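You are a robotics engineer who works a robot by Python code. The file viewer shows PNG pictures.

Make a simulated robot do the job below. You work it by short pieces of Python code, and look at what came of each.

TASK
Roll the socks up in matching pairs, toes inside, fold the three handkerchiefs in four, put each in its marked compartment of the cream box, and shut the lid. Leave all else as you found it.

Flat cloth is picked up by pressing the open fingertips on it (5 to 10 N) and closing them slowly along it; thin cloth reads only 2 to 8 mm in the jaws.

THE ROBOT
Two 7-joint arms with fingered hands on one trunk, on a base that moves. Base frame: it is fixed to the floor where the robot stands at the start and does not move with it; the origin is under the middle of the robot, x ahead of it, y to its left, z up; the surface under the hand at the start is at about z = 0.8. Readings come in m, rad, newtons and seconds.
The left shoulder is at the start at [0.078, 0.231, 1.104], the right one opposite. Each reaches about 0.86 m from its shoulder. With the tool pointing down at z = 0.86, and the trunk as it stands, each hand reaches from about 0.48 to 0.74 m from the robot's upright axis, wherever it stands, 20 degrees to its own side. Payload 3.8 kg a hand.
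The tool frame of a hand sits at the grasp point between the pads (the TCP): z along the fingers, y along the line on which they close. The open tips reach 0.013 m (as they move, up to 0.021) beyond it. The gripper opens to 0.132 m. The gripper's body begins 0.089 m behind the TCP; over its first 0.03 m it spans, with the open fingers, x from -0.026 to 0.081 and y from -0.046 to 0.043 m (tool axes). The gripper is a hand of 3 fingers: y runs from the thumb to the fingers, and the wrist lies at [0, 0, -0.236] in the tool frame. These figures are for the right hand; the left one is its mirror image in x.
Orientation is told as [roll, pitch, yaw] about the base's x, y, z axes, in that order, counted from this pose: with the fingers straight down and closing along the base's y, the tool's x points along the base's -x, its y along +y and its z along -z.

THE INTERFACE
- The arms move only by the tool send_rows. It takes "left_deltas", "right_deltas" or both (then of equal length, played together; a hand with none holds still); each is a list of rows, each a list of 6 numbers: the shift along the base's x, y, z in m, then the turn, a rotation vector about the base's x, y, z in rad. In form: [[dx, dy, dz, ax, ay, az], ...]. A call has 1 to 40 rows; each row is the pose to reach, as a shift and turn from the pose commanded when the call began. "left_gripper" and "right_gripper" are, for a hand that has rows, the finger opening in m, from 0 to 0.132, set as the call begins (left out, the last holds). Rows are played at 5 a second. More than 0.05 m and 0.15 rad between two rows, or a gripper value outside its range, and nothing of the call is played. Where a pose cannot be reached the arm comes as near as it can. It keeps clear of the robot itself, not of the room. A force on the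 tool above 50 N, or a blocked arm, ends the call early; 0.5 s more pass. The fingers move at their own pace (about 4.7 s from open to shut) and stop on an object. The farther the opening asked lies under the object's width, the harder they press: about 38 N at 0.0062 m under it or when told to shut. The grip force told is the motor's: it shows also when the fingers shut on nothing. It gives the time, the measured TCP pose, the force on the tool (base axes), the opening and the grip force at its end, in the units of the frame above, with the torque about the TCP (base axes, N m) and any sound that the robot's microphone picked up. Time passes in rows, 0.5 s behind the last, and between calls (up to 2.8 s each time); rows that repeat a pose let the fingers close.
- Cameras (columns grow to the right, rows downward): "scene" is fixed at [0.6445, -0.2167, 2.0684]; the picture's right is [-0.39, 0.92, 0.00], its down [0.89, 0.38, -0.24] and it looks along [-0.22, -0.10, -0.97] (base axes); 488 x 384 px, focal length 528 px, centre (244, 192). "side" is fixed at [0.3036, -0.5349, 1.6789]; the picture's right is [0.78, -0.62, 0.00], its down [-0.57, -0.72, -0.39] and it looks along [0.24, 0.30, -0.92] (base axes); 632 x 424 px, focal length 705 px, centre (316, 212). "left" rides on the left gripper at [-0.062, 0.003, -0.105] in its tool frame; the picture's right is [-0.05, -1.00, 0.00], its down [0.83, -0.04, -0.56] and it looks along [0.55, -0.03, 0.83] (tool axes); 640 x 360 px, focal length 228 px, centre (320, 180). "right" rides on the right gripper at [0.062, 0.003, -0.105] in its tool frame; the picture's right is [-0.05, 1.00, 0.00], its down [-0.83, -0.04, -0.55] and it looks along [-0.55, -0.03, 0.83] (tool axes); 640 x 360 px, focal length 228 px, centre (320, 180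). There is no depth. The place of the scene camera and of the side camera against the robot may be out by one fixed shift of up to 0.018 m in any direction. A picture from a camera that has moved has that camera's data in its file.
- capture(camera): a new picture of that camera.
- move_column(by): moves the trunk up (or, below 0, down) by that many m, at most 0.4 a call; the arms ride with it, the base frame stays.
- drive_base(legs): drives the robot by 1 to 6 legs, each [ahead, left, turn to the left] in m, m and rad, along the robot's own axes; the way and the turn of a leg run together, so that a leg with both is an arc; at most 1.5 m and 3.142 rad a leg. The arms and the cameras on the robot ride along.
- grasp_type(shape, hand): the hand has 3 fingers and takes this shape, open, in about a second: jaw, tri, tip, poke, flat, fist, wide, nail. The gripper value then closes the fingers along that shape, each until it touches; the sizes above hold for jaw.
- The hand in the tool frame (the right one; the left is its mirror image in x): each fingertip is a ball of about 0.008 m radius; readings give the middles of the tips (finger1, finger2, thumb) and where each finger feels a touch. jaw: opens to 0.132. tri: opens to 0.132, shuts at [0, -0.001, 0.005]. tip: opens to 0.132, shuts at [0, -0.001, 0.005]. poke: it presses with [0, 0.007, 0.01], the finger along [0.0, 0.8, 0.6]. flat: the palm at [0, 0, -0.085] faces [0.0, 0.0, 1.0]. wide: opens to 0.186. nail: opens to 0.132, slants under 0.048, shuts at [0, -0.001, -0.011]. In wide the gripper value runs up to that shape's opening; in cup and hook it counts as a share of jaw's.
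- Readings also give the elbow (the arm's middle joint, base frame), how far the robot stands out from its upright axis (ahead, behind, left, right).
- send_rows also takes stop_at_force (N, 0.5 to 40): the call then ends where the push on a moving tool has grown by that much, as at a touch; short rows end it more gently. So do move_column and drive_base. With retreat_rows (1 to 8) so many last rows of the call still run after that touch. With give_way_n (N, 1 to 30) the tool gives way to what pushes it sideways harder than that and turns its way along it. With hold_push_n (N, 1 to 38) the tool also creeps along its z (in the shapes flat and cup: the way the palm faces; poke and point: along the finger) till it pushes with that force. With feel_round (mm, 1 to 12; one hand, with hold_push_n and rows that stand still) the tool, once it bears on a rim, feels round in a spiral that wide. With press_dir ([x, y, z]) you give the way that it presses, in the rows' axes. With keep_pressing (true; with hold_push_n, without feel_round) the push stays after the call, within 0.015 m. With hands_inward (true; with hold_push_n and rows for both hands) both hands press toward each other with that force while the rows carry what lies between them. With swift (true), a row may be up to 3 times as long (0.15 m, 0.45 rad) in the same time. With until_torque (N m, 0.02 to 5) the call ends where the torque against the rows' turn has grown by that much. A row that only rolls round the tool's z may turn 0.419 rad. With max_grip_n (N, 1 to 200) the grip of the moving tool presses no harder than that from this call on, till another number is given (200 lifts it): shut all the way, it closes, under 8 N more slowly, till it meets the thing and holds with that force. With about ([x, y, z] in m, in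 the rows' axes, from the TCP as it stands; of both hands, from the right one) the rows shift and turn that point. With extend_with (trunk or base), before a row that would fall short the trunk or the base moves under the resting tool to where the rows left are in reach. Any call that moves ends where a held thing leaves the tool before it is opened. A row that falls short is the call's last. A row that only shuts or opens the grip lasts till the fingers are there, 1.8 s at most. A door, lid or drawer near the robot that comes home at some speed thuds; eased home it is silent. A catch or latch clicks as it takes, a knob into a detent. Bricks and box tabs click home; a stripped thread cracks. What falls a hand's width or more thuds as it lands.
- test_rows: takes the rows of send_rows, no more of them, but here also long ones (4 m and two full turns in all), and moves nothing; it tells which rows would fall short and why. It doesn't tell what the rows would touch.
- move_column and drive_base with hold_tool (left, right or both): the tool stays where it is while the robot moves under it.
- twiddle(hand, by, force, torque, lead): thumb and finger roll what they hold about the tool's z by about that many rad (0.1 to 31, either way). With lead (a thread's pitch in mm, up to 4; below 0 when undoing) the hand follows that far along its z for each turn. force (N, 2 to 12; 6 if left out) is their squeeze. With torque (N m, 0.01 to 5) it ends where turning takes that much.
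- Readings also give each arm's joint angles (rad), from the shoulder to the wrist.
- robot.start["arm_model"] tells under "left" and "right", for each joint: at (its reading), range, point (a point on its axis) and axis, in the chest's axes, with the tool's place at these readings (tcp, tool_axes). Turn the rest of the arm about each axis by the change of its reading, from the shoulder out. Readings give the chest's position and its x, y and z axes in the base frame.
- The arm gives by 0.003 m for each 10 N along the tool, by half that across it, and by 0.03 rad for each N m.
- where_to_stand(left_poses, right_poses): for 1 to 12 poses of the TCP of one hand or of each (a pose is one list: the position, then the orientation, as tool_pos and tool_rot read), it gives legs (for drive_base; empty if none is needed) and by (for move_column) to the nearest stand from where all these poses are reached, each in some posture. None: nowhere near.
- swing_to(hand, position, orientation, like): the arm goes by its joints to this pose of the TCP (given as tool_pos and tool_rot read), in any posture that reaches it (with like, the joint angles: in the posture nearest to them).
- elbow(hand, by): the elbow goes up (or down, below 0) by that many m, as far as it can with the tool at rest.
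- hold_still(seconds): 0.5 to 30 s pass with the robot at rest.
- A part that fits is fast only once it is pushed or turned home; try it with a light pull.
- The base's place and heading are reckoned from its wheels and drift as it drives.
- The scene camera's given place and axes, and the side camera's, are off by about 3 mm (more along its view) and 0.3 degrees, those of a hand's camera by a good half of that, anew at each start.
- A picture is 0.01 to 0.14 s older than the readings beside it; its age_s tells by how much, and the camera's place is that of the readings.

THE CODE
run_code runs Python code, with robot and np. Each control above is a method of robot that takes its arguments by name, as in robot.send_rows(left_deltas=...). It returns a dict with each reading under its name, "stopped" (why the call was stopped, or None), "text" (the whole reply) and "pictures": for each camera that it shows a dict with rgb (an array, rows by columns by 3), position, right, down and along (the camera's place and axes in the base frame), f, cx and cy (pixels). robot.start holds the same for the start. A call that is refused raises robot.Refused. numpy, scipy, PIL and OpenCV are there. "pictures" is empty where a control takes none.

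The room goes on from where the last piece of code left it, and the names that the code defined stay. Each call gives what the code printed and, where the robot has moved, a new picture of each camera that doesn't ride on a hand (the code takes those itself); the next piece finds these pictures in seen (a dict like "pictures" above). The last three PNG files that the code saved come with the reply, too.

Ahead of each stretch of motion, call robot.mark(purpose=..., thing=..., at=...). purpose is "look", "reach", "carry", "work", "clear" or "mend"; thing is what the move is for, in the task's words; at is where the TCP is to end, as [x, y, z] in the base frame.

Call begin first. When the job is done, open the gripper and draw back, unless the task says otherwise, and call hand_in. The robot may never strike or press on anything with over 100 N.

Request:
begin()

```text
The code runs in /workdir/runs/start0.
t: 0.0
left_tool_pos: [0.4356, -0.0478, 1.0426]
left_tool_rot: [0.004, -0.005, -0.007]
left_wrist_force: [0.0, 0.0, 0.0]
left_torque: [0.0, 0.0, 0.0]
left_width: 0.1319
left_finger_force: 0.0
left_shape: jaw
left_fingertips: [[-0.0116, 0.074, 0.0051], [0.012, 0.0736, 0.0045], [-0.0004, -0.0746, 0.0044]]
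left_joint angles: [2.95, 0.572, -2.101, 1.545, -0.55, 1.239, -0.497]
left_elbow: [0.284, 0.199, 1.352]
right_tool_pos: [0.2985, -0.3261, 1.1063]
right_tool_rot: [-0.002, -0.003, 0.003]
right_wrist_force: [0.0, 0.0, 0.0]
right_torque: [0.0, 0.0, 0.0]
right_width: 0.1319
right_finger_force: 0.0
right_shape: jaw
right_fingertips: [[0.0121, 0.0737, 0.0047], [-0.0114, 0.0746, 0.0045], [0.0005, -0.0747, 0.0049]]
right_joint angles: [1.079, 2.34, -0.059, 2.108, -0.679, 1.703, 2.215]
right_elbow: [0.054, -0.4871, 1.2801]
trunk travel left (down, up): [-0.381, 0.101]
robot x, y, heading: [0.0, 0.0016, 0.0]
stands out: [0.52, 0.28, 0.3, 0.57]
chest position: [0.0395, 0.0, 1.0803]
chest axes: [[0.8976, 0.0, -0.4409], [0.0, 1.0, 0.0], [0.4409, 0.0, 0.8976]]
at 0 s; pictures: scene, side
```

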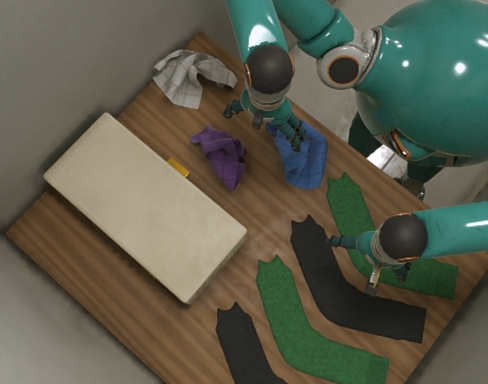

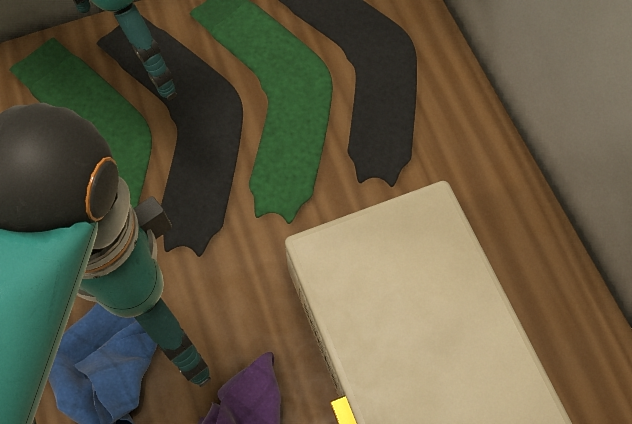

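```python
from PIL import Image
import cv2, json
print(robot.start.keys())
print(robot.start['pictures'].keys())
P={}
for c in ['scene','side','left','right']:
    r=robot.capture(camera=c)
    p=r['pictures'][c]
    P[c]=p
    print(c,{k:(v if k!='rgb' else v.shape) for k,v in p.items()})
def save(p,name,s=2,crop=None):
    im=p['rgb'] if isinstance(p,dict) else p
    if crop: im=im[crop[1]:crop[3],crop[0]:crop[2]]
    im=cv2.resize(np.asarray(im),None,fx=s,fy=s,interpolation=cv2.INTER_CUBIC)
    Image.fromarray(im).save(name)
save(P['scene'],'scene.png',3)
save(P['left'],'left.png',2)
save(P['right'],'right.png',2)
print(robot.start['arm_model'])
```

```text
dict_keys(['stopped', 'text', 't', 'left_tool_pos', 'left_tool_rot', 'left_wrist_force', 'left_torque', 'left_width', 'left_finger_force', 'left_shape', 'left_fingertips', 'left_joint angles', 'left_elbow', 'right_tool_pos', 'right_tool_rot', 'right_wrist_force', 'right_torque', 'right_width', 'right_finger_force', 'right_shape', 'right_fingertips', 'right_joint angles', 'right_elbow', 'trunk travel left (down, up)', 'robot x, y, heading', 'stands out', 'chest position', 'chest axes', 'pictures', 'arm_model'])
dict_keys(['scene', 'right', 'left', 'side'])
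scene {'position': array([ 0.6445, -0.2167,  2.0684]), 'right': array([-0.3939,  0.9191,  0.    ]), 'down': array([ 0.892 ,  0.3823, -0.2412]), 'along': array([-0.2217, -0.095 , -0.9705]), 'f': 527.5, 'cx': 244.0, 'cy': 192.0, 'age_s': 0.038, 'rgb': (384, 488, 3)}
side {'position': array([ 0.3036, -0.5349,  1.6789]), 'right': array([ 0.7831, -0.6219,  0.    ]), 'down': array([-0.5731, -0.7217, -0.3882]), 'along': array([ 0.2414,  0.304 , -0.9216]), 'f': 704.6, 'cx': 316.0, 'cy': 212.0, 'age_s': 0.043, 'rgb': (424, 632, 3)}
left {'position': array([ 0.4965, -0.0449,  1.1482]), 'right': array([ 0.0458, -0.999 , -0.0024]), 'down': array([-0.8332, -0.0395,  0.5516]), 'along': array([-0.5511, -0.0232, -0.8341]), 'f': 228.3, 'cx': 320.0, 'cy': 180.0, 'age_s': 0.028, 'rgb': (360, 640, 3)}
right {'position': array([ 0.2365, -0.3232,  1.211 ]), 'right': array([ 0.0481,  0.9989, -0.0024]), 'down': array([ 0.8296, -0.0386,  0.5571]), 'along': array([ 0.5564, -0.0287, -0.8305]), 'f': 228.3, 'cx': 320.0, 'cy': 180.0, 'age_s': 0.028, 'rgb': (360, 640, 3)}
{'left': {'at': [2.94891, 0.57229, -2.1012, 1.54497, -0.55013, 1.23953, -0.49724], 'range': [[-1.15192, 2.96706], [-0.40143, 2.56563], [-2.56563, 2.56563], [0.03491, 2.51327], [-2.86234, 2.86234], [-2.00713, 2.00713], [-3.00197, 3.00197]], 'point': [[0.02, 0.1739, 0.0], [0.0239, 0.231, 0.0386], [0.0418, 0.2288, 0.1336], [0.0994, 0.1991, 0.3518], [0.1564, 0.1198, 0.3719], [0.2668, -0.0487, 0.3526], [0.2913, -0.0485, 0.3034]], 'axis': [[0.0, -0.9553, -0.2955], [-0.9815, -0.0566, 0.183], [-0.1845, 0.0225, -0.9826], [0.8206, 0.5538, -0.1414], [-0.5455, 0.8327, 0.0952], [0.7886, 0.4715, 0.3947], [-0.4457, -0.0038, 0.8952]], 'slides': [False, False, False, False, False, False, False], 'tcp': [0.3721, -0.0478, 0.1411], 'tool_axes': [[-0.8952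, 0.0063, -0.4457], [0.0039, 1.0, 0.0062], [0.4457, 0.0038, -0.8952]]}, 'right': {'at': [1.07826, 2.34031, -0.06004, 2.10853, -0.67858, 1.70292, 2.215], 'range': [[-1.15192, 2.96706], [-0.40143, 2.56563], [-2.56563, 2.56563], [0.03491, 2.51327], [-2.86234, 2.86234], [-2.00713, 2.00713], [-3.00197, 3.00197]], 'point': [[0.02, -0.1739, 0.0], [0.038, -0.2397, 0.0103], [-0.0006, -0.316, 0.0555], [-0.0752, -0.4873, 0.1855], [-0.0155, -0.4469, 0.2545], [0.116, -0.3258, 0.3492], [0.1404, -0.3259, 0.2999]], 'axis': [[0.0, -0.9553, 0.2955], [-0.4729, -0.2604, -0.8418], [-0.3986, -0.7888, 0.4679], [-0.756, 0.5715, 0.3192], [0.6501, 0.5985, 0.4681], [-0.5406, 0.7973, -0.2687], [0.4438, -0.0011, -0.8961]], 'slides': [False, False, False, False, False, False, False], 'tcp': [0.2209, -0.3261, 0.1374], 'tool_axes': [[-0.8961, -0.0039, -0.4438], [-0.003, 1.0, -0.0027], [0.4438, -0.0011, -0.8961]]}}
at 0 s; pictures: scene.png, left.png, right.png
```

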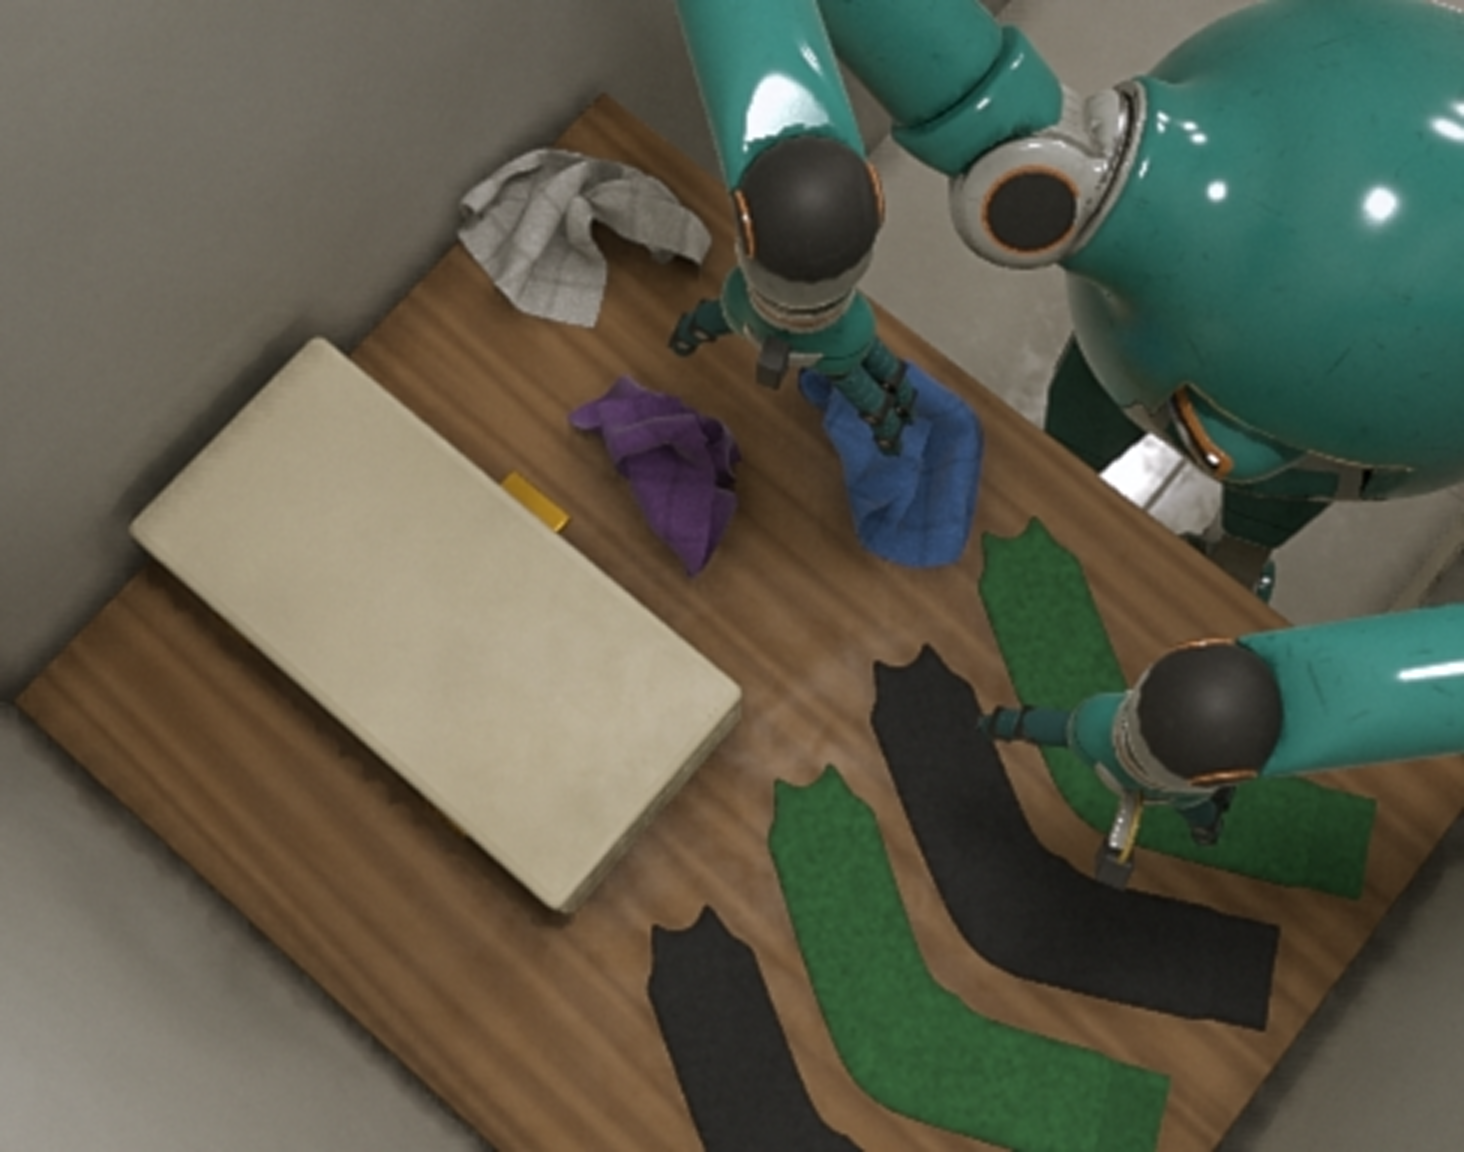

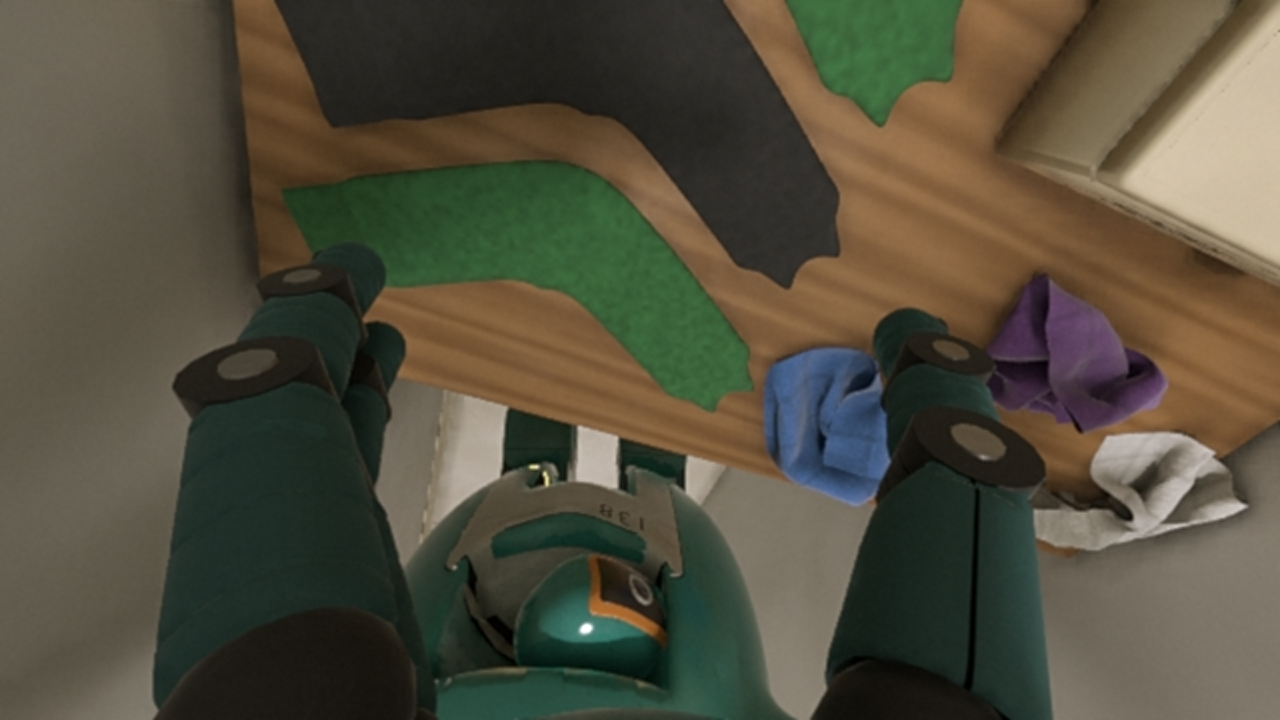

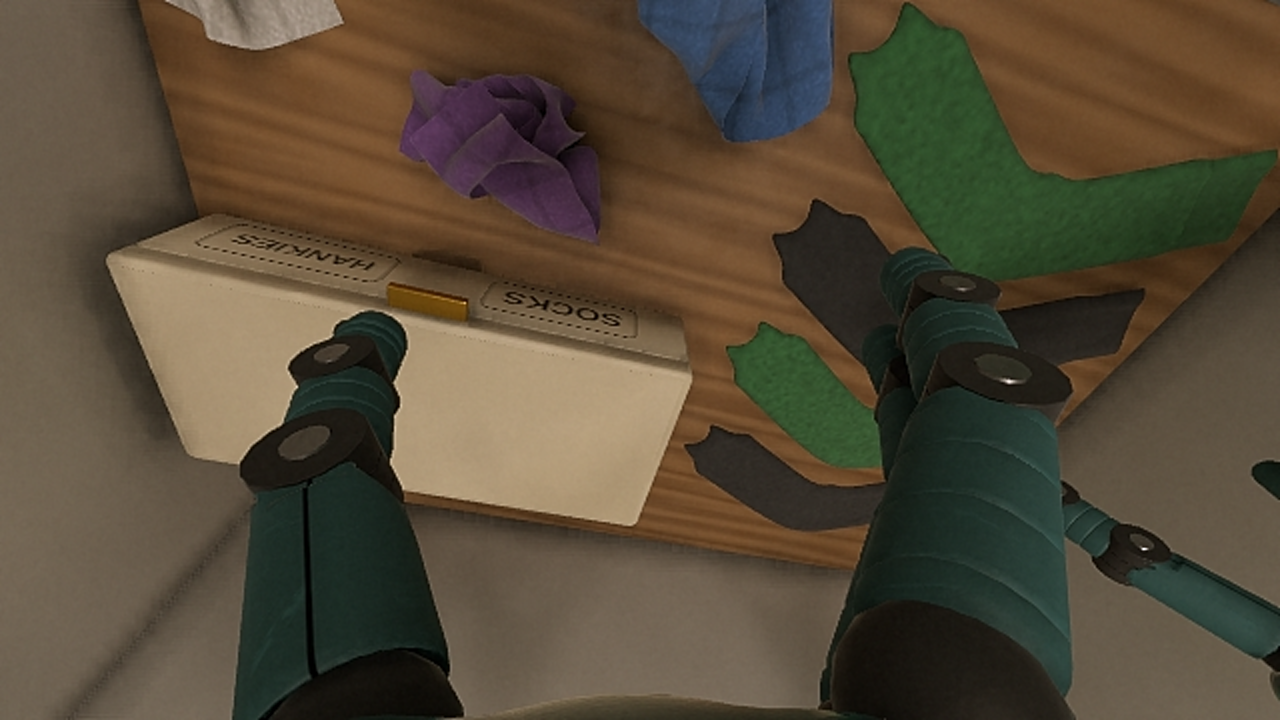

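```python
def ray(p,u,v):
    d=np.array(p['along'])+np.array(p['right'])*(u-p['cx'])/p['f']+np.array(p['down'])*(v-p['cy'])/p['f']
    return np.array(p['position']),d/np.linalg.norm(d)
def onz(p,u,v,z=0.8):
    o,d=ray(p,u,v); return o+d*(z-o[2])/d[2]
def proj(p,X):
    X=np.asarray(X,float)-np.array(p['position'])
    a=X@np.array(p['along'])
    return np.stack([p['cx']+p['f']*(X@np.array(p['right']))/a,p['cy']+p['f']*(X@np.array(p['down']))/a],-1)
def tri(obs):
    A=np.zeros((3,3));b=np.zeros(3)
    for p,u,v in obs:
        o,d=ray(p,u,v);M=np.eye(3)-np.outer(d,d);A+=M;b+=M@o
    X=np.linalg.solve(A,b)
    return X,[np.round(proj(p,X)-[u,v],1) for p,u,v in obs]
def ortho(p,xr=(0.1,1.0),yr=(-0.8,0.4),z=0.8,res=0.001,grid=0.1,gain=1.0):
    # picture: up = +x, left = +y
    xs=np.arange(xr[1],xr[0],-res);ys=np.arange(yr[1],yr[0],-res)
    Y,X=np.meshgrid(ys,xs)
    W=np.stack([X,Y,np.full_like(X,z)],-1)
    uv=proj(p,W).astype(np.float32)
    a=(W-np.array(p['position']))@np.array(p['along'])
    uv[a<0.01]=-100
    im=cv2.remap(np.ascontiguousarray(p['rgb']),uv[...,0]-0.5,uv[...,1]-0.5,cv2.INTER_CUBIC)
    if gain!=1: im=np.clip(im*gain,0,255).astype(np.uint8)
    if grid:
        ov=im.copy()
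        for x in np.arange(np.ceil(xr[0]/grid)*grid,xr[1],grid):
            r=int(round((xr[1]-x)/res));cv2.line(ov,(0,r),(im.shape[1],r),(255,255,255),1)
        for y in np.arange(np.ceil(yr[0]/grid)*grid,yr[1],grid):
            c=int(round((yr[1]-y)/res));cv2.line(ov,(c,0),(c,im.shape[0]),(255,255,255),1)
        im=cv2.addWeighted(ov,0.3,im,0.7,0)
        for x in np.arange(np.ceil(xr[0]/grid)*grid,xr[1],grid):
            r=int(round((xr[1]-x)/res));cv2.putText(im,f'{x:.2f}',(2,r-2),0,0.45,(255,255,0),1)
        for y in np.arange(np.ceil(yr[0]/grid)*grid,yr[1],grid):
            c=int(round((yr[1]-y)/res));cv2.putText(im,f'{y:.2f}',(c+2,12),0,0.45,(255,255,0),1)
    return im
for c in ['scene','side','right']:
    Image.fromarray(ortho(P[c])).save(f'o_{c}.png')
# triangulate a few: green sock 2 toe tips
print(tri([(P['scene'],831/3,765/3),(P['side'],256,218),(P['left'],882/2,126/2),(P['right'],763/2,322/2)]))
print(tri([(P['scene'],777/3,780/3),(P['side'],290,224),(P['left'],950/2,80/2),(P['right'],727/2,347/2)]))
print(tri([(P['scene'],928/3,645/3),(P['side'],166,249),(P['left'],787/2,288/2),(P['right'],815/2,199/2)]))
print(tri([(P['scene'],1035/3,517/3),(P['left'],714/2,411/2),(P['right'],907/2,2/2)]))
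print(tri([(P['scene'],1277/3,927/3),(P['side'],97,45),(P['left'],332/2,126/2),(P['right'],1144/2,290/2)]))
print('box')
print(tri([(P['scene'],741/3,692/3),(P['side'],286,239),(P['right'],692/2,376/2)]))
print(tri([(P['scene'],558/3,908/3),(P['side'],447,181),(P['right'],637/2,526/2)]))
print(tri([(P['scene'],318/3,337/3),(P['right'],107/2,260/2)]))
print(tri([(P['scene'],130/3,529/3),(P['right'],190/2,456/2)]))
print('tab')
print(tri([(P['scene'],570/3,518/3),(P['side'],332,402),(P['right'],468/2,300/2)]))
print(tri([(P['scene'],514/3,473/3),(P['right'],390/2,285/2)]))
```

```text
(array([ 0.46619444, -0.20726961,  0.80688978]), [array([-0. , -0.8]), array([2.9, 0.6]), array([-0.1, -0.2]), array([ 1.9, -0.4])])
(array([ 0.49474602, -0.24205693,  0.80704777]), [array([-0.1, -0.6]), array([1.7, 1.2]), array([ 0.6, -0.8]), array([ 1.7, -0.2])])
(array([ 0.34642167, -0.17148267,  0.80624095]), [array([-0.2, -0.1]), array([3.4, 2.6]), array([ 0.6, -0.1]), array([ 4.2, -0.9])])
(array([ 0.2118942 , -0.13069976,  0.8013106 ]), [array([-1.1,  0.7]), array([ 0.4, -0.4]), array([ 3.1, -3.1])])
(array([0.4479723 , 0.16204297, 0.80460172]), [array([0.2, 0.3]), array([4.5, 2.1]), array([-0. ,  0.6]), array([ 4.6, -1.1])])
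box
(array([ 0.45724259, -0.2891212 ,  0.90908859]), [array([ 0.2, -0.5]), array([2.1, 1.7]), array([1.8, 0.3])])
(array([ 0.65484089, -0.34756447,  0.90573383]), [array([0.4, 0.4]), array([-0.2,  1. ]), array([-0.1,  0.4])])
(array([ 0.33431119, -0.70045555,  0.91238539]), [array([0.5, 1.7]), array([-4.2, -1.5])])
(array([ 0.52797358, -0.76376723,  0.90696141]), [array([0.6, 1.2]), array([-2.2, -0.2])])
tab
(array([ 0.38408183, -0.46251786,  0.89904299]), [array([0.5, 0.1]), array([ 0.7, -0.6]), array([-0.8, -0.4])])
(array([ 0.36922016, -0.51714196,  0.89967339]), [array([0.4, 0.5]), array([-1. , -0.2])])
at 0 s; pictures: o_scene.png, o_side.png, o_right.png
```

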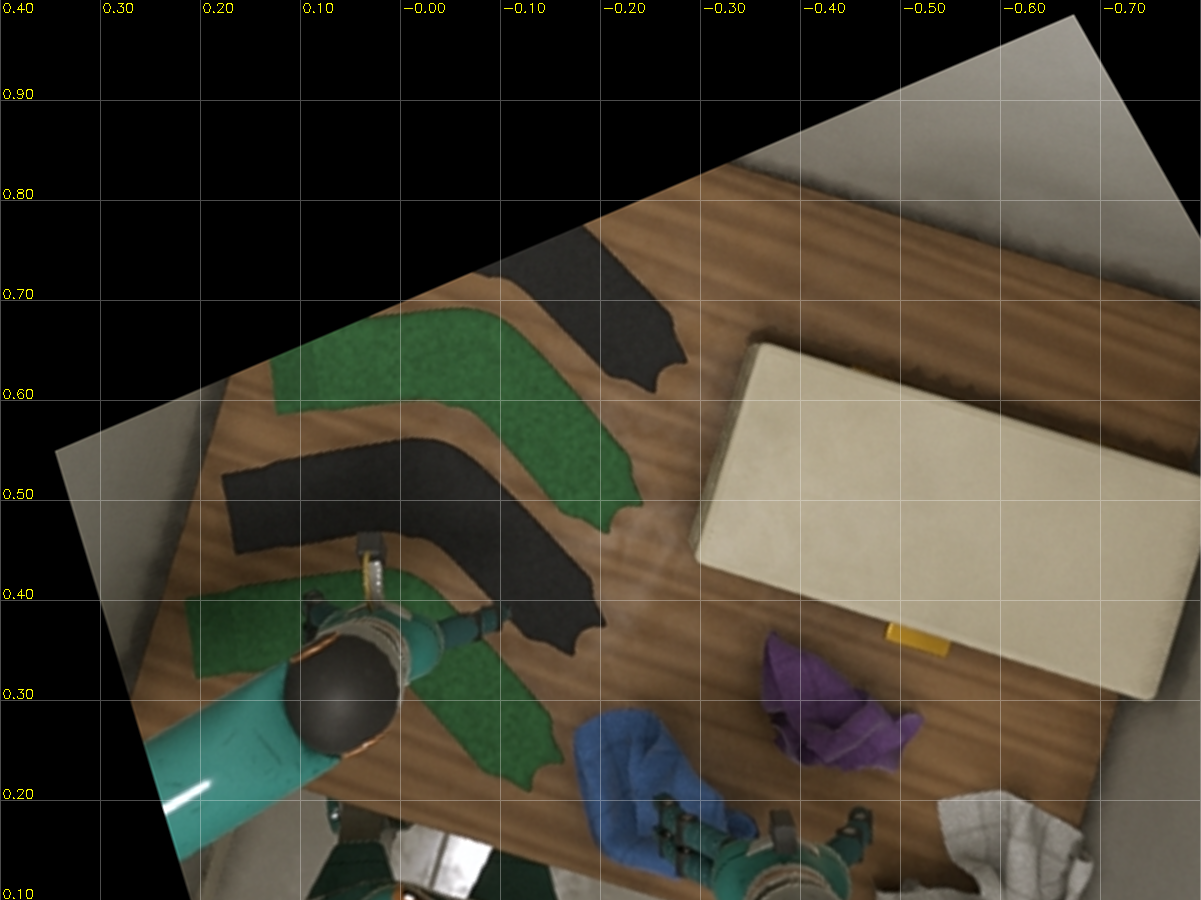

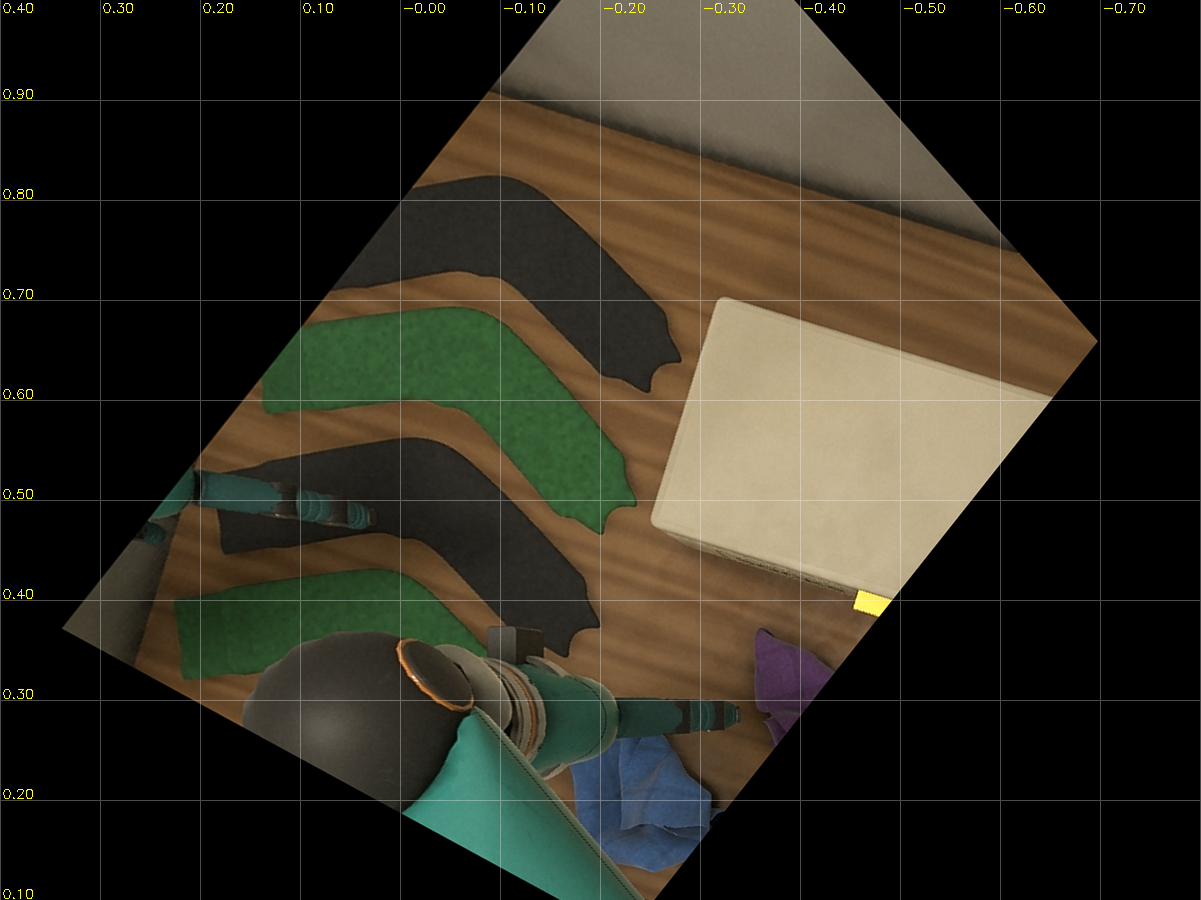

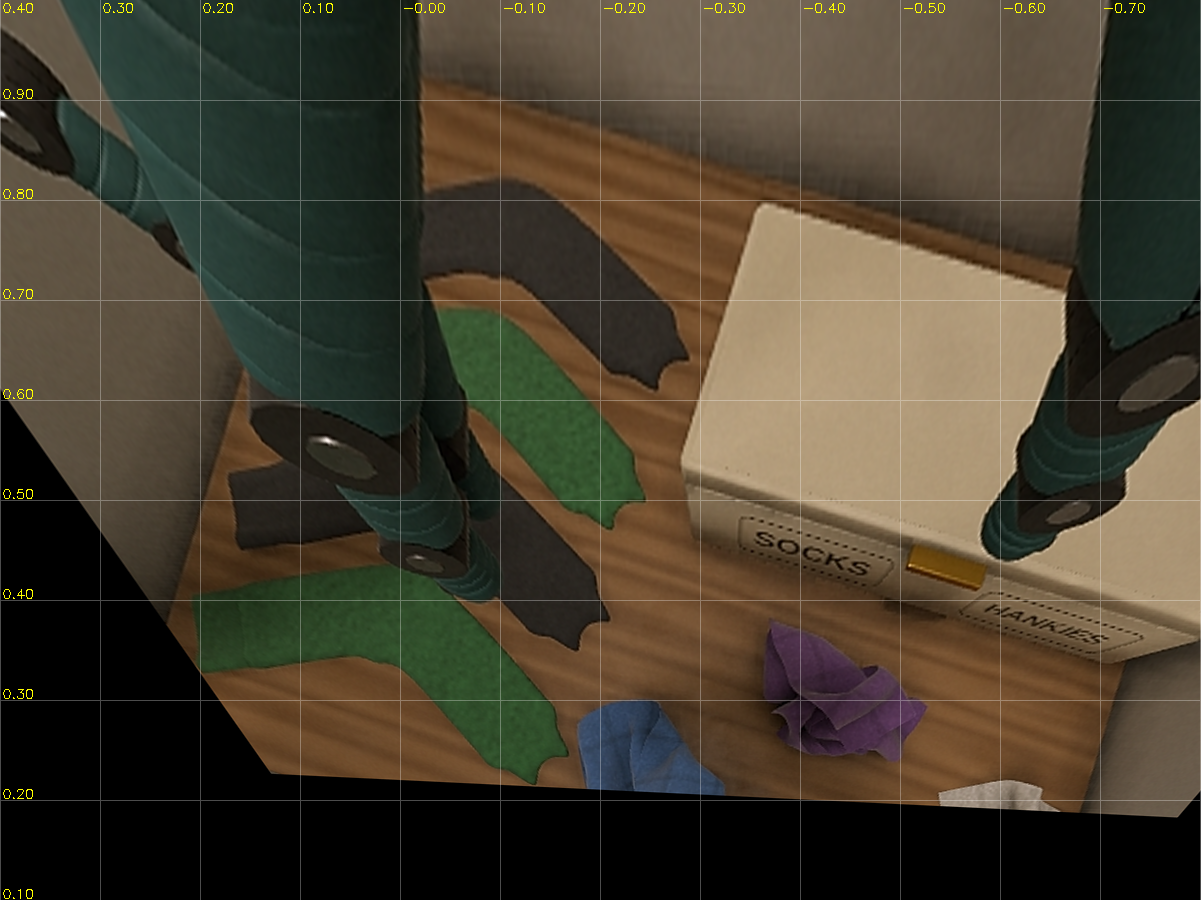

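```python
for u,v in [(440,392),(423,540),(725,465),(700,497)]:
    print('L floor',onz(P['left'],u/2,v/2,0).round(3))
for u,v in [(870,155),(1000,10),(1410,610),(1464,545)]:
    print('S floor',onz(P['scene'],u/3,v/3,0).round(3))
for u,v in [(603,93),(17,703),(495,1150),(1215,1150),(1464,810),(1240,600)]:
    print('S table',onz(P['scene'],u/3,v/3,0.803).round(3))
def gam(im,g=0.6): return (255*(np.asarray(im)/255.)**g).astype(np.uint8)
def stretch(im,lo=60,hi=170): return np.clip((np.asarray(im).astype(float)-lo)/(hi-lo)*255,0,255).astype(np.uint8)
save(stretch(P['scene']['rgb']),'scene.png',3)
save(stretch(P['left']['rgb']),'left.png',2)
save(stretch(P['right']['rgb'],40,150),'right.png',2)
```

```text
L floor [-0.413  0.55   0.   ]
L floor [-1.185  0.768  0.   ]
L floor [-0.695 -0.399  0.   ]
L floor [-0.868 -0.33   0.   ]
S floor [-0.481 -0.483  0.   ]
S floor [-0.776 -0.395  0.   ]
S floor [-0.143  0.434  0.   ]
S floor [-0.258  0.474  0.   ]
S table [-0.007 -0.621  0.803]
S table [ 0.68  -0.83   0.803]
S table [ 0.837 -0.329  0.803]
S table [0.623 0.171 0.803]
S table [0.302 0.27  0.803]
S table [0.21  0.051 0.803]
at 0 s; pictures: scene.png, left.png, right.png
```

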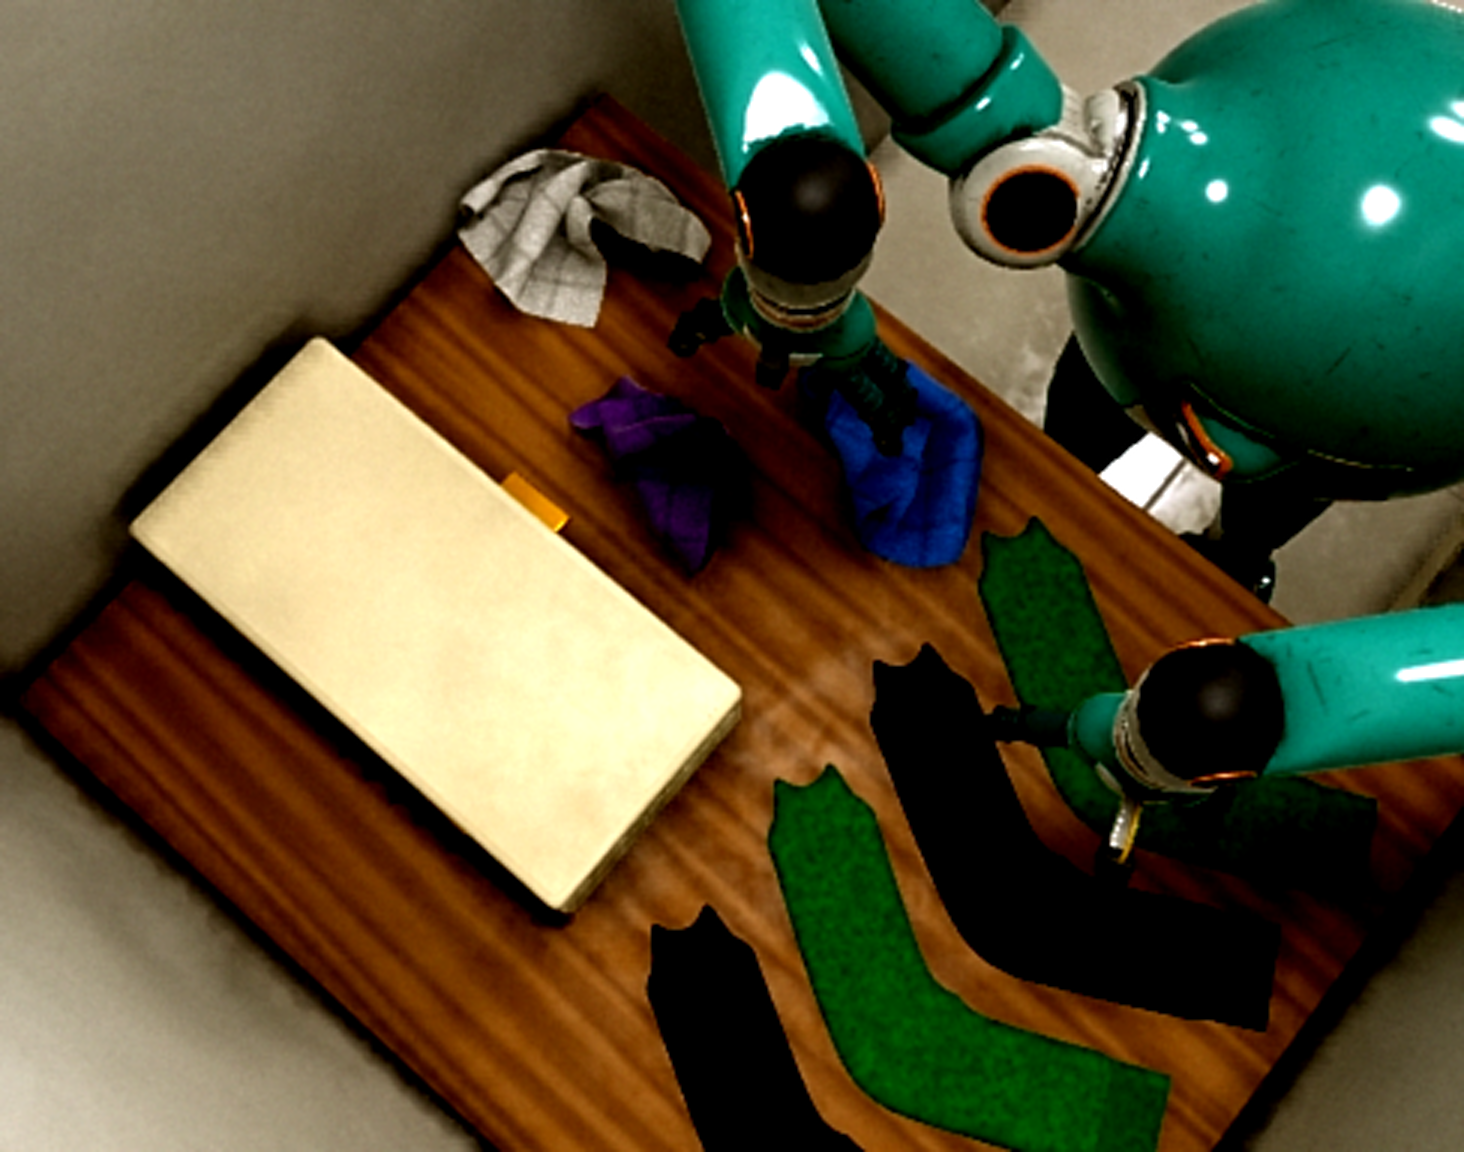

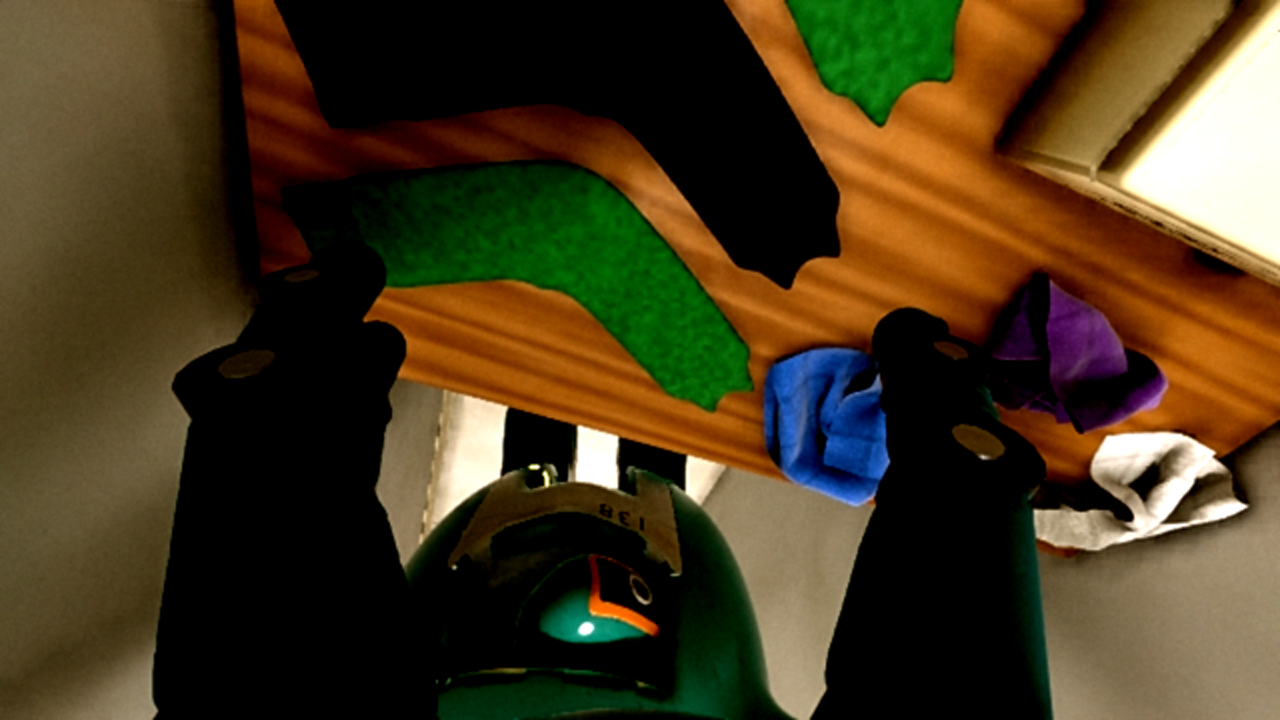

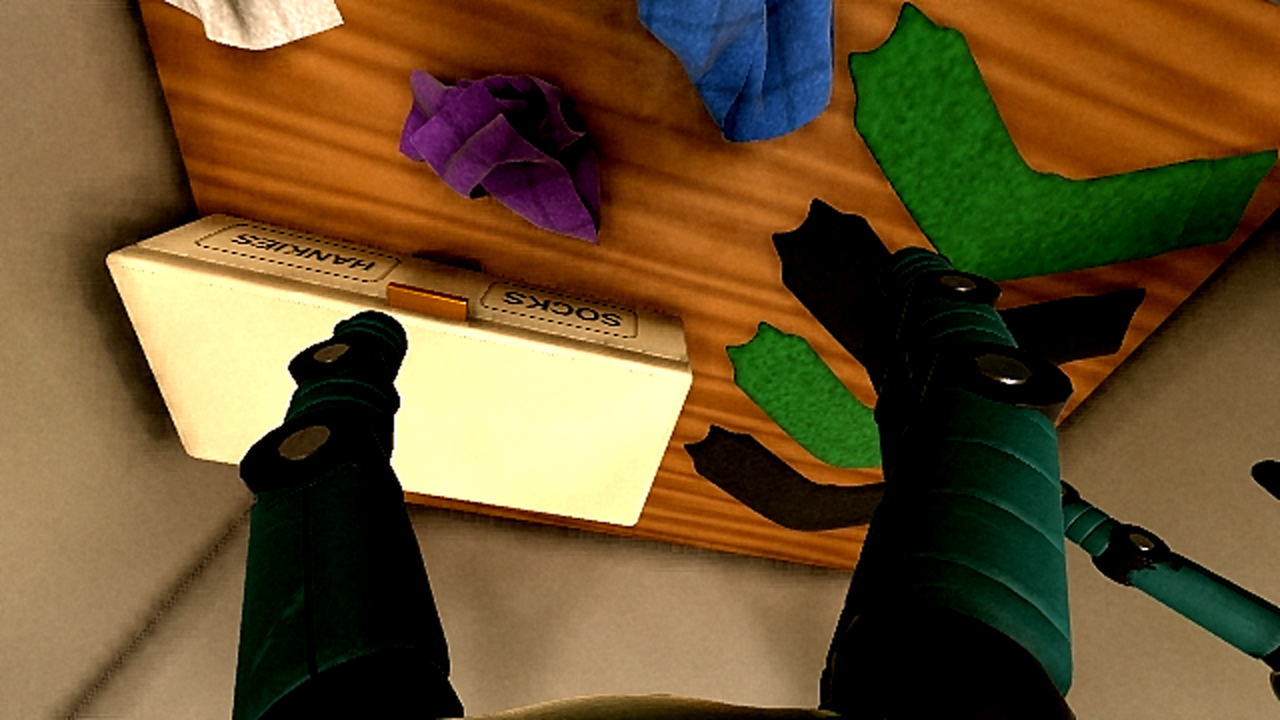

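```python
from scipy.spatial.transform import Rotation as Rot
TH=np.radians(-16.9)
RT=Rot.from_euler('z',TH).as_matrix()   # table -> base
def T2B(p): return RT@np.asarray(p,float)
def B2T(p): return RT.T@np.asarray(p,float)
OFF={'scene':np.zeros(3),'side':np.zeros(3)}
def tcam(p,off=None):
    q=dict(p)
    for k in ['position','right','down','along']: q[k]=B2T(p[k])
    if off is not None: q['position']=q['position']+off
    return q
Image.fromarray(ortho(tcam(P['scene']),xr=(0.1,0.95),yr=(-0.65,0.42),z=0.804)).save('o_scene.png')
Image.fromarray(ortho(tcam(P['side']),xr=(0.1,0.95),yr=(-0.65,0.42),z=0.804)).save('o_side.png')
r=robot.test_rows(right_deltas=[[0.1,0,-0.2,0,0,0]],left_deltas=[[0.1,0.05,-0.2,0,0,0]])
print(r)
print(robot.where_to_stand(right_poses=[list(T2B([0.3,-0.1,0.81]))+[0,0,TH],list(T2B([0.5,-0.1,0.81]))+[0,0,TH]]))
print([m for m in dir(robot) if not m.startswith('_')])
```

```text
{'stopped': None, 'text': 'every row is in reach\nleft fingertips at the last pose, as now bent (base frame): [[0.548, 0.076, 0.838], [0.524, 0.076, 0.838], [0.535, -0.073, 0.838]]\nright fingertips at the last pose, as now bent (base frame): [[0.386, -0.252, 0.901], [0.41, -0.252, 0.901], [0.399, -0.401, 0.902]]', 'every row is in reach': '', 'left fingertips at the last pose, as now bent (base frame)': [[0.548, 0.076, 0.838], [0.524, 0.076, 0.838], [0.535, -0.073, 0.838]], 'right fingertips at the last pose, as now bent (base frame)': [[0.386, -0.252, 0.901], [0.41, -0.252, 0.901], [0.399, -0.401, 0.902]], 'pictures': {}}
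{'stopped': None, 'text': 'legs: []\nby: 0.1', 'legs': [], 'by': 0.1, 'pictures': {}}
['Refused', 'start']
at 0 s; pictures: scene, side, o_scene.png, o_side.png
```

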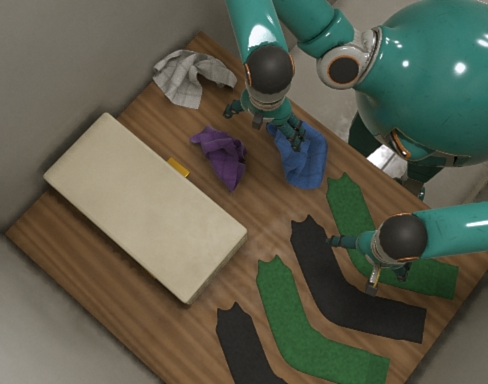

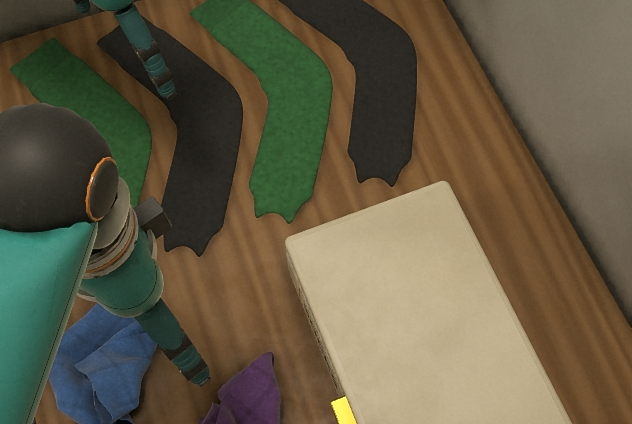

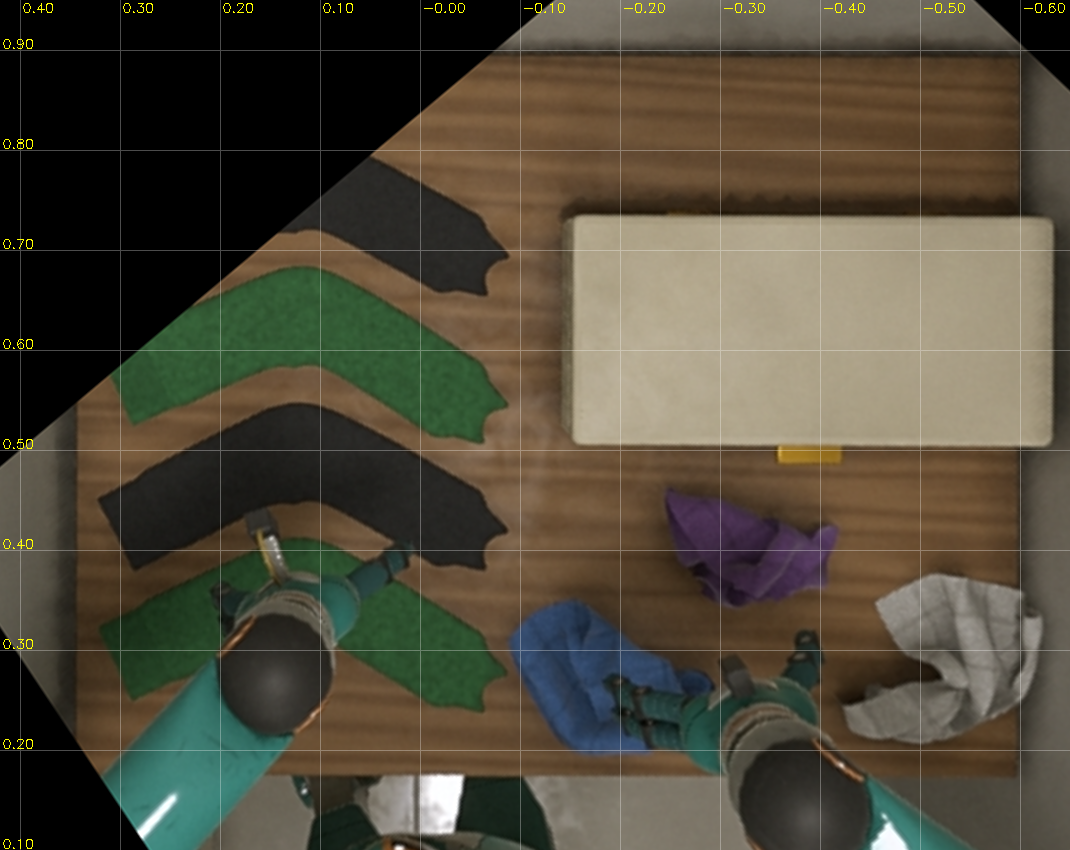

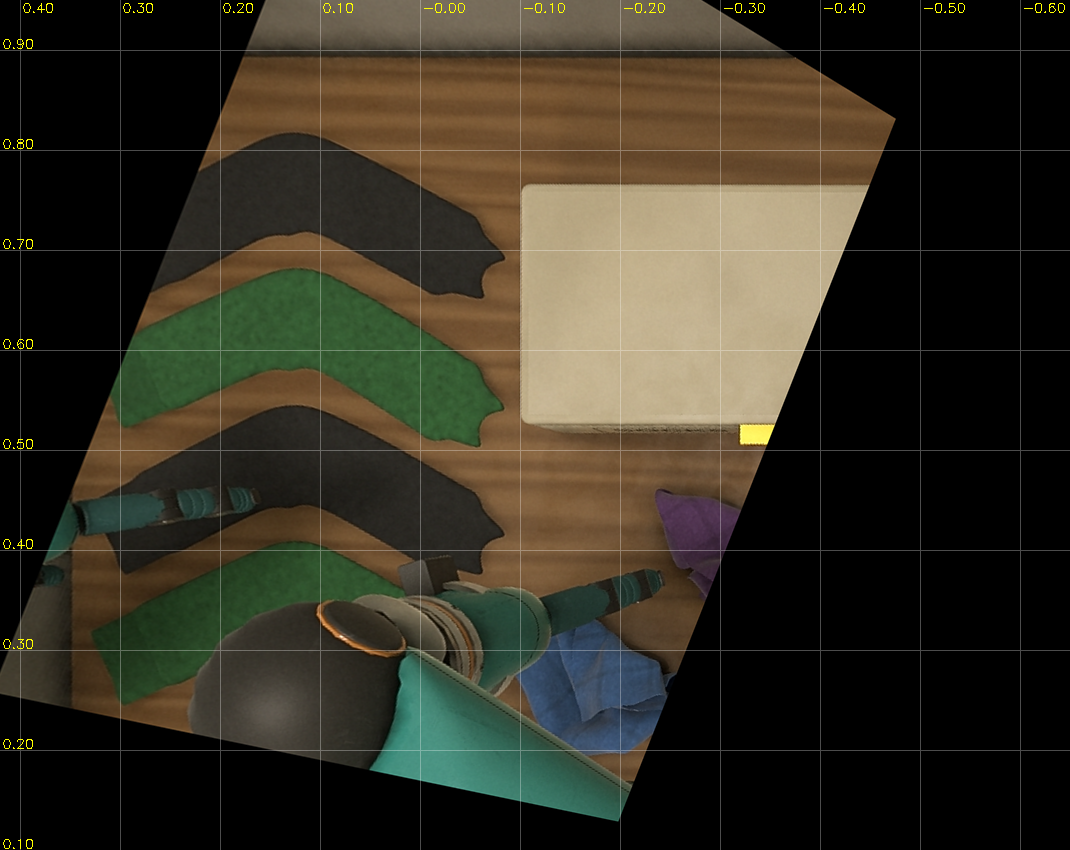

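```python
AM=robot.start['arm_model']
R0=np.diag([-1.,1,-1])
def rpy2R(r): return Rot.from_euler('xyz',r).as_matrix()@R0
def R2rpy(R): return Rot.from_matrix(R@R0.T).as_euler('xyz')
def rodr(a,t):
    K=np.array([[0,-a[2],a[1]],[a[2],0,-a[0]],[-a[1],a[0],0]]);return np.eye(3)+np.sin(t)*K+(1-np.cos(t))*K@K
MD={}
for h in AM:
    m=AM[h];ax=np.array(m['axis']);ax/=np.linalg.norm(ax,axis=1)[:,None]
    U,_,V=np.linalg.svd(np.array(m['tool_axes']).T)
    MD[h]=dict(at=np.array(m['at']),pt=np.array(m['point']),ax=ax,tcp=np.array(m['tcp']),R=U@V,rng=np.array(m['range']))
def fk(h,q,ch):
    m=MD[h];R=ch[1].copy();t=ch[0].copy();pts=[];axs=[]
    for i in range(7):
        pts.append(R@m['pt'][i]+t);axs.append(R@m['ax'][i])
        Ri=rodr(m['ax'][i],q[i]-m['at'][i]);t=t+R@(m['pt'][i]-Ri@m['pt'][i]);R=R@Ri
    return R@m['tcp']+t,R@m['R'],np.array(pts),np.array(axs)
def chest(r): 
    U,_,V=np.linalg.svd(np.array(r['chest axes']).T)
    return np.array(r['chest position']),U@V
S=robot.start
for h in AM:
    p,R,pts,axs=fk(h,S[h+'_joint angles'],chest(S));print(h,p.round(4),R2rpy(R).round(3),S[h+'_tool_pos'],S[h+'_tool_rot']);print(pts.round(3))
def ik(h,p,R,q0,ch,it=60,null=None):
    q=np.array(q0,float);rng=MD[h]['rng']
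    for k in range(it):
        pp,RR,pts,axs=fk(h,q,ch)
        e=np.r_[p-pp,0.3*Rot.from_matrix(R@RR.T).as_rotvec()]
        if np.linalg.norm(e)<2e-4: break
        J=np.r_[np.cross(axs,pp-pts).T,0.3*axs.T]
        free=np.ones(7,bool)
        for _ in range(3):
            Jf=J*free
            dq=Jf.T@np.linalg.solve(Jf@Jf.T+1e-4*np.eye(6),e)
            bad=((q+dq<rng[:,0]+0.02)&(dq<0)&(q<rng[:,0]+0.021))|((q+dq>rng[:,1]-0.02)&(dq>0)&(q>rng[:,1]-0.021))
            if not bad.any():break
            free&=~bad
        n=np.abs(dq).max()
        if n>0.3:dq*=0.3/n
        q=np.clip(q+dq,rng[:,0]+0.02,rng[:,1]-0.02)
    return q,np.linalg.norm(e),pts
for by in [0.1]:
    pass
for tgt in [[0.3,-0.1,0.81],[0.3,0.28,0.81],[0.7,0.0,0.81]]:
  for h in ['left','right']:
    d=T2B(tgt)-np.array(S[h+'_tool_pos'])
    r=robot.test_rows(**{h+'_deltas':[list(d)+[0,0,TH]]});print(tgt,h,r['text'])
```

```text
left [ 0.4356 -0.0481  1.0433] [ 0.003 -0.007 -0.007] [0.4356, -0.0478, 1.0426] [0.004, -0.005, -0.007]
[[ 0.057  0.174  1.071]
 [ 0.078  0.231  1.104]
 [ 0.136  0.229  1.182]
 [ 0.284  0.199  1.352]
 [ 0.344  0.12   1.345]
 [ 0.434 -0.049  1.28 ]
 [ 0.434 -0.049  1.225]]
right [ 0.2985 -0.326   1.1067] [-0.001 -0.005  0.004] [0.2985, -0.3261, 1.1063] [-0.002, -0.003, 0.003]
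[[ 0.057 -0.174  1.071]
 [ 0.078 -0.24   1.073]
 [ 0.063 -0.316  1.13 ]
 [ 0.054 -0.487  1.28 ]
 [ 0.138 -0.447  1.316]
 [ 0.297 -0.326  1.343]
 [ 0.298 -0.326  1.288]]
[0.3, -0.1, 0.81] left every row is in reach
left fingertips at the last pose, as now bent (base frame): [[0.292, -0.116, 0.806], [0.269, -0.109, 0.805], [0.236, -0.255, 0.806]]
[0.3, -0.1, 0.81] right right hand would fall short: row 1 (row 1: joint 4 at its end (1 is at the shoulder); short by 0.16 m and 0.14 rad; the last pose is in reach with the trunk moved by 0.1 m; with extend_with the robot looks for a place from which the rows are in reach)
right fingertips at the last pose, as now bent (base frame): [[0.268, -0.109, 0.805], [0.291, -0.115, 0.805], [0.236, -0.255, 0.806]]
[0.3, 0.28, 0.81] left every row is in reach
left fingertips at the last pose, as now bent (base frame): [[0.402, 0.248, 0.806], [0.379, 0.255, 0.805], [0.346, 0.109, 0.806]]
[0.3, 0.28, 0.81] right right hand would fall short: row 1 (row 1: joint 2, 7 at its end (1 is at the shoulder); short by 0.355 m and 0.175 rad; another posture of the arm reaches the last pose; with extend_with the robot looks for a place from which the rows are in reach)
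right fingertips at the last pose, as now bent (base frame): [[0.378, 0.255, 0.805], [0.401, 0.248, 0.805], [0.347, 0.109, 0.806]]
[0.7, 0.0, 0.81] left left hand would fall short: row 1 (row 1: the arm is stretched; short by 0.138 m and 0.105 rad; no clear posture reaches the last pose from here; it does with the base 0.141 m ahead and -0.141 to the left; with extend_with the robot looks for a place from which the rows are in reach)
left fingertips at the last pose, as now bent (base frame): [[0.703, -0.136, 0.806], [0.681, -0.129, 0.805], [0.648, -0.275, 0.806]]
[0.7, 0.0, 0.81] right right hand would fall short: row 1 (row 1: joint 2 at its end (1 is at the shoulder); short by 0.17 m and 0.105 rad; another posture of the arm reaches the last pose; with extend_with the robot looks for a place from which the rows are in reach)
right fingertips at the last pose, as now bent (base frame): [[0.68, -0.129, 0.805], [0.702, -0.136, 0.805], [0.648, -0.275, 0.806]]
at 0 s; pictures: scene, side
```

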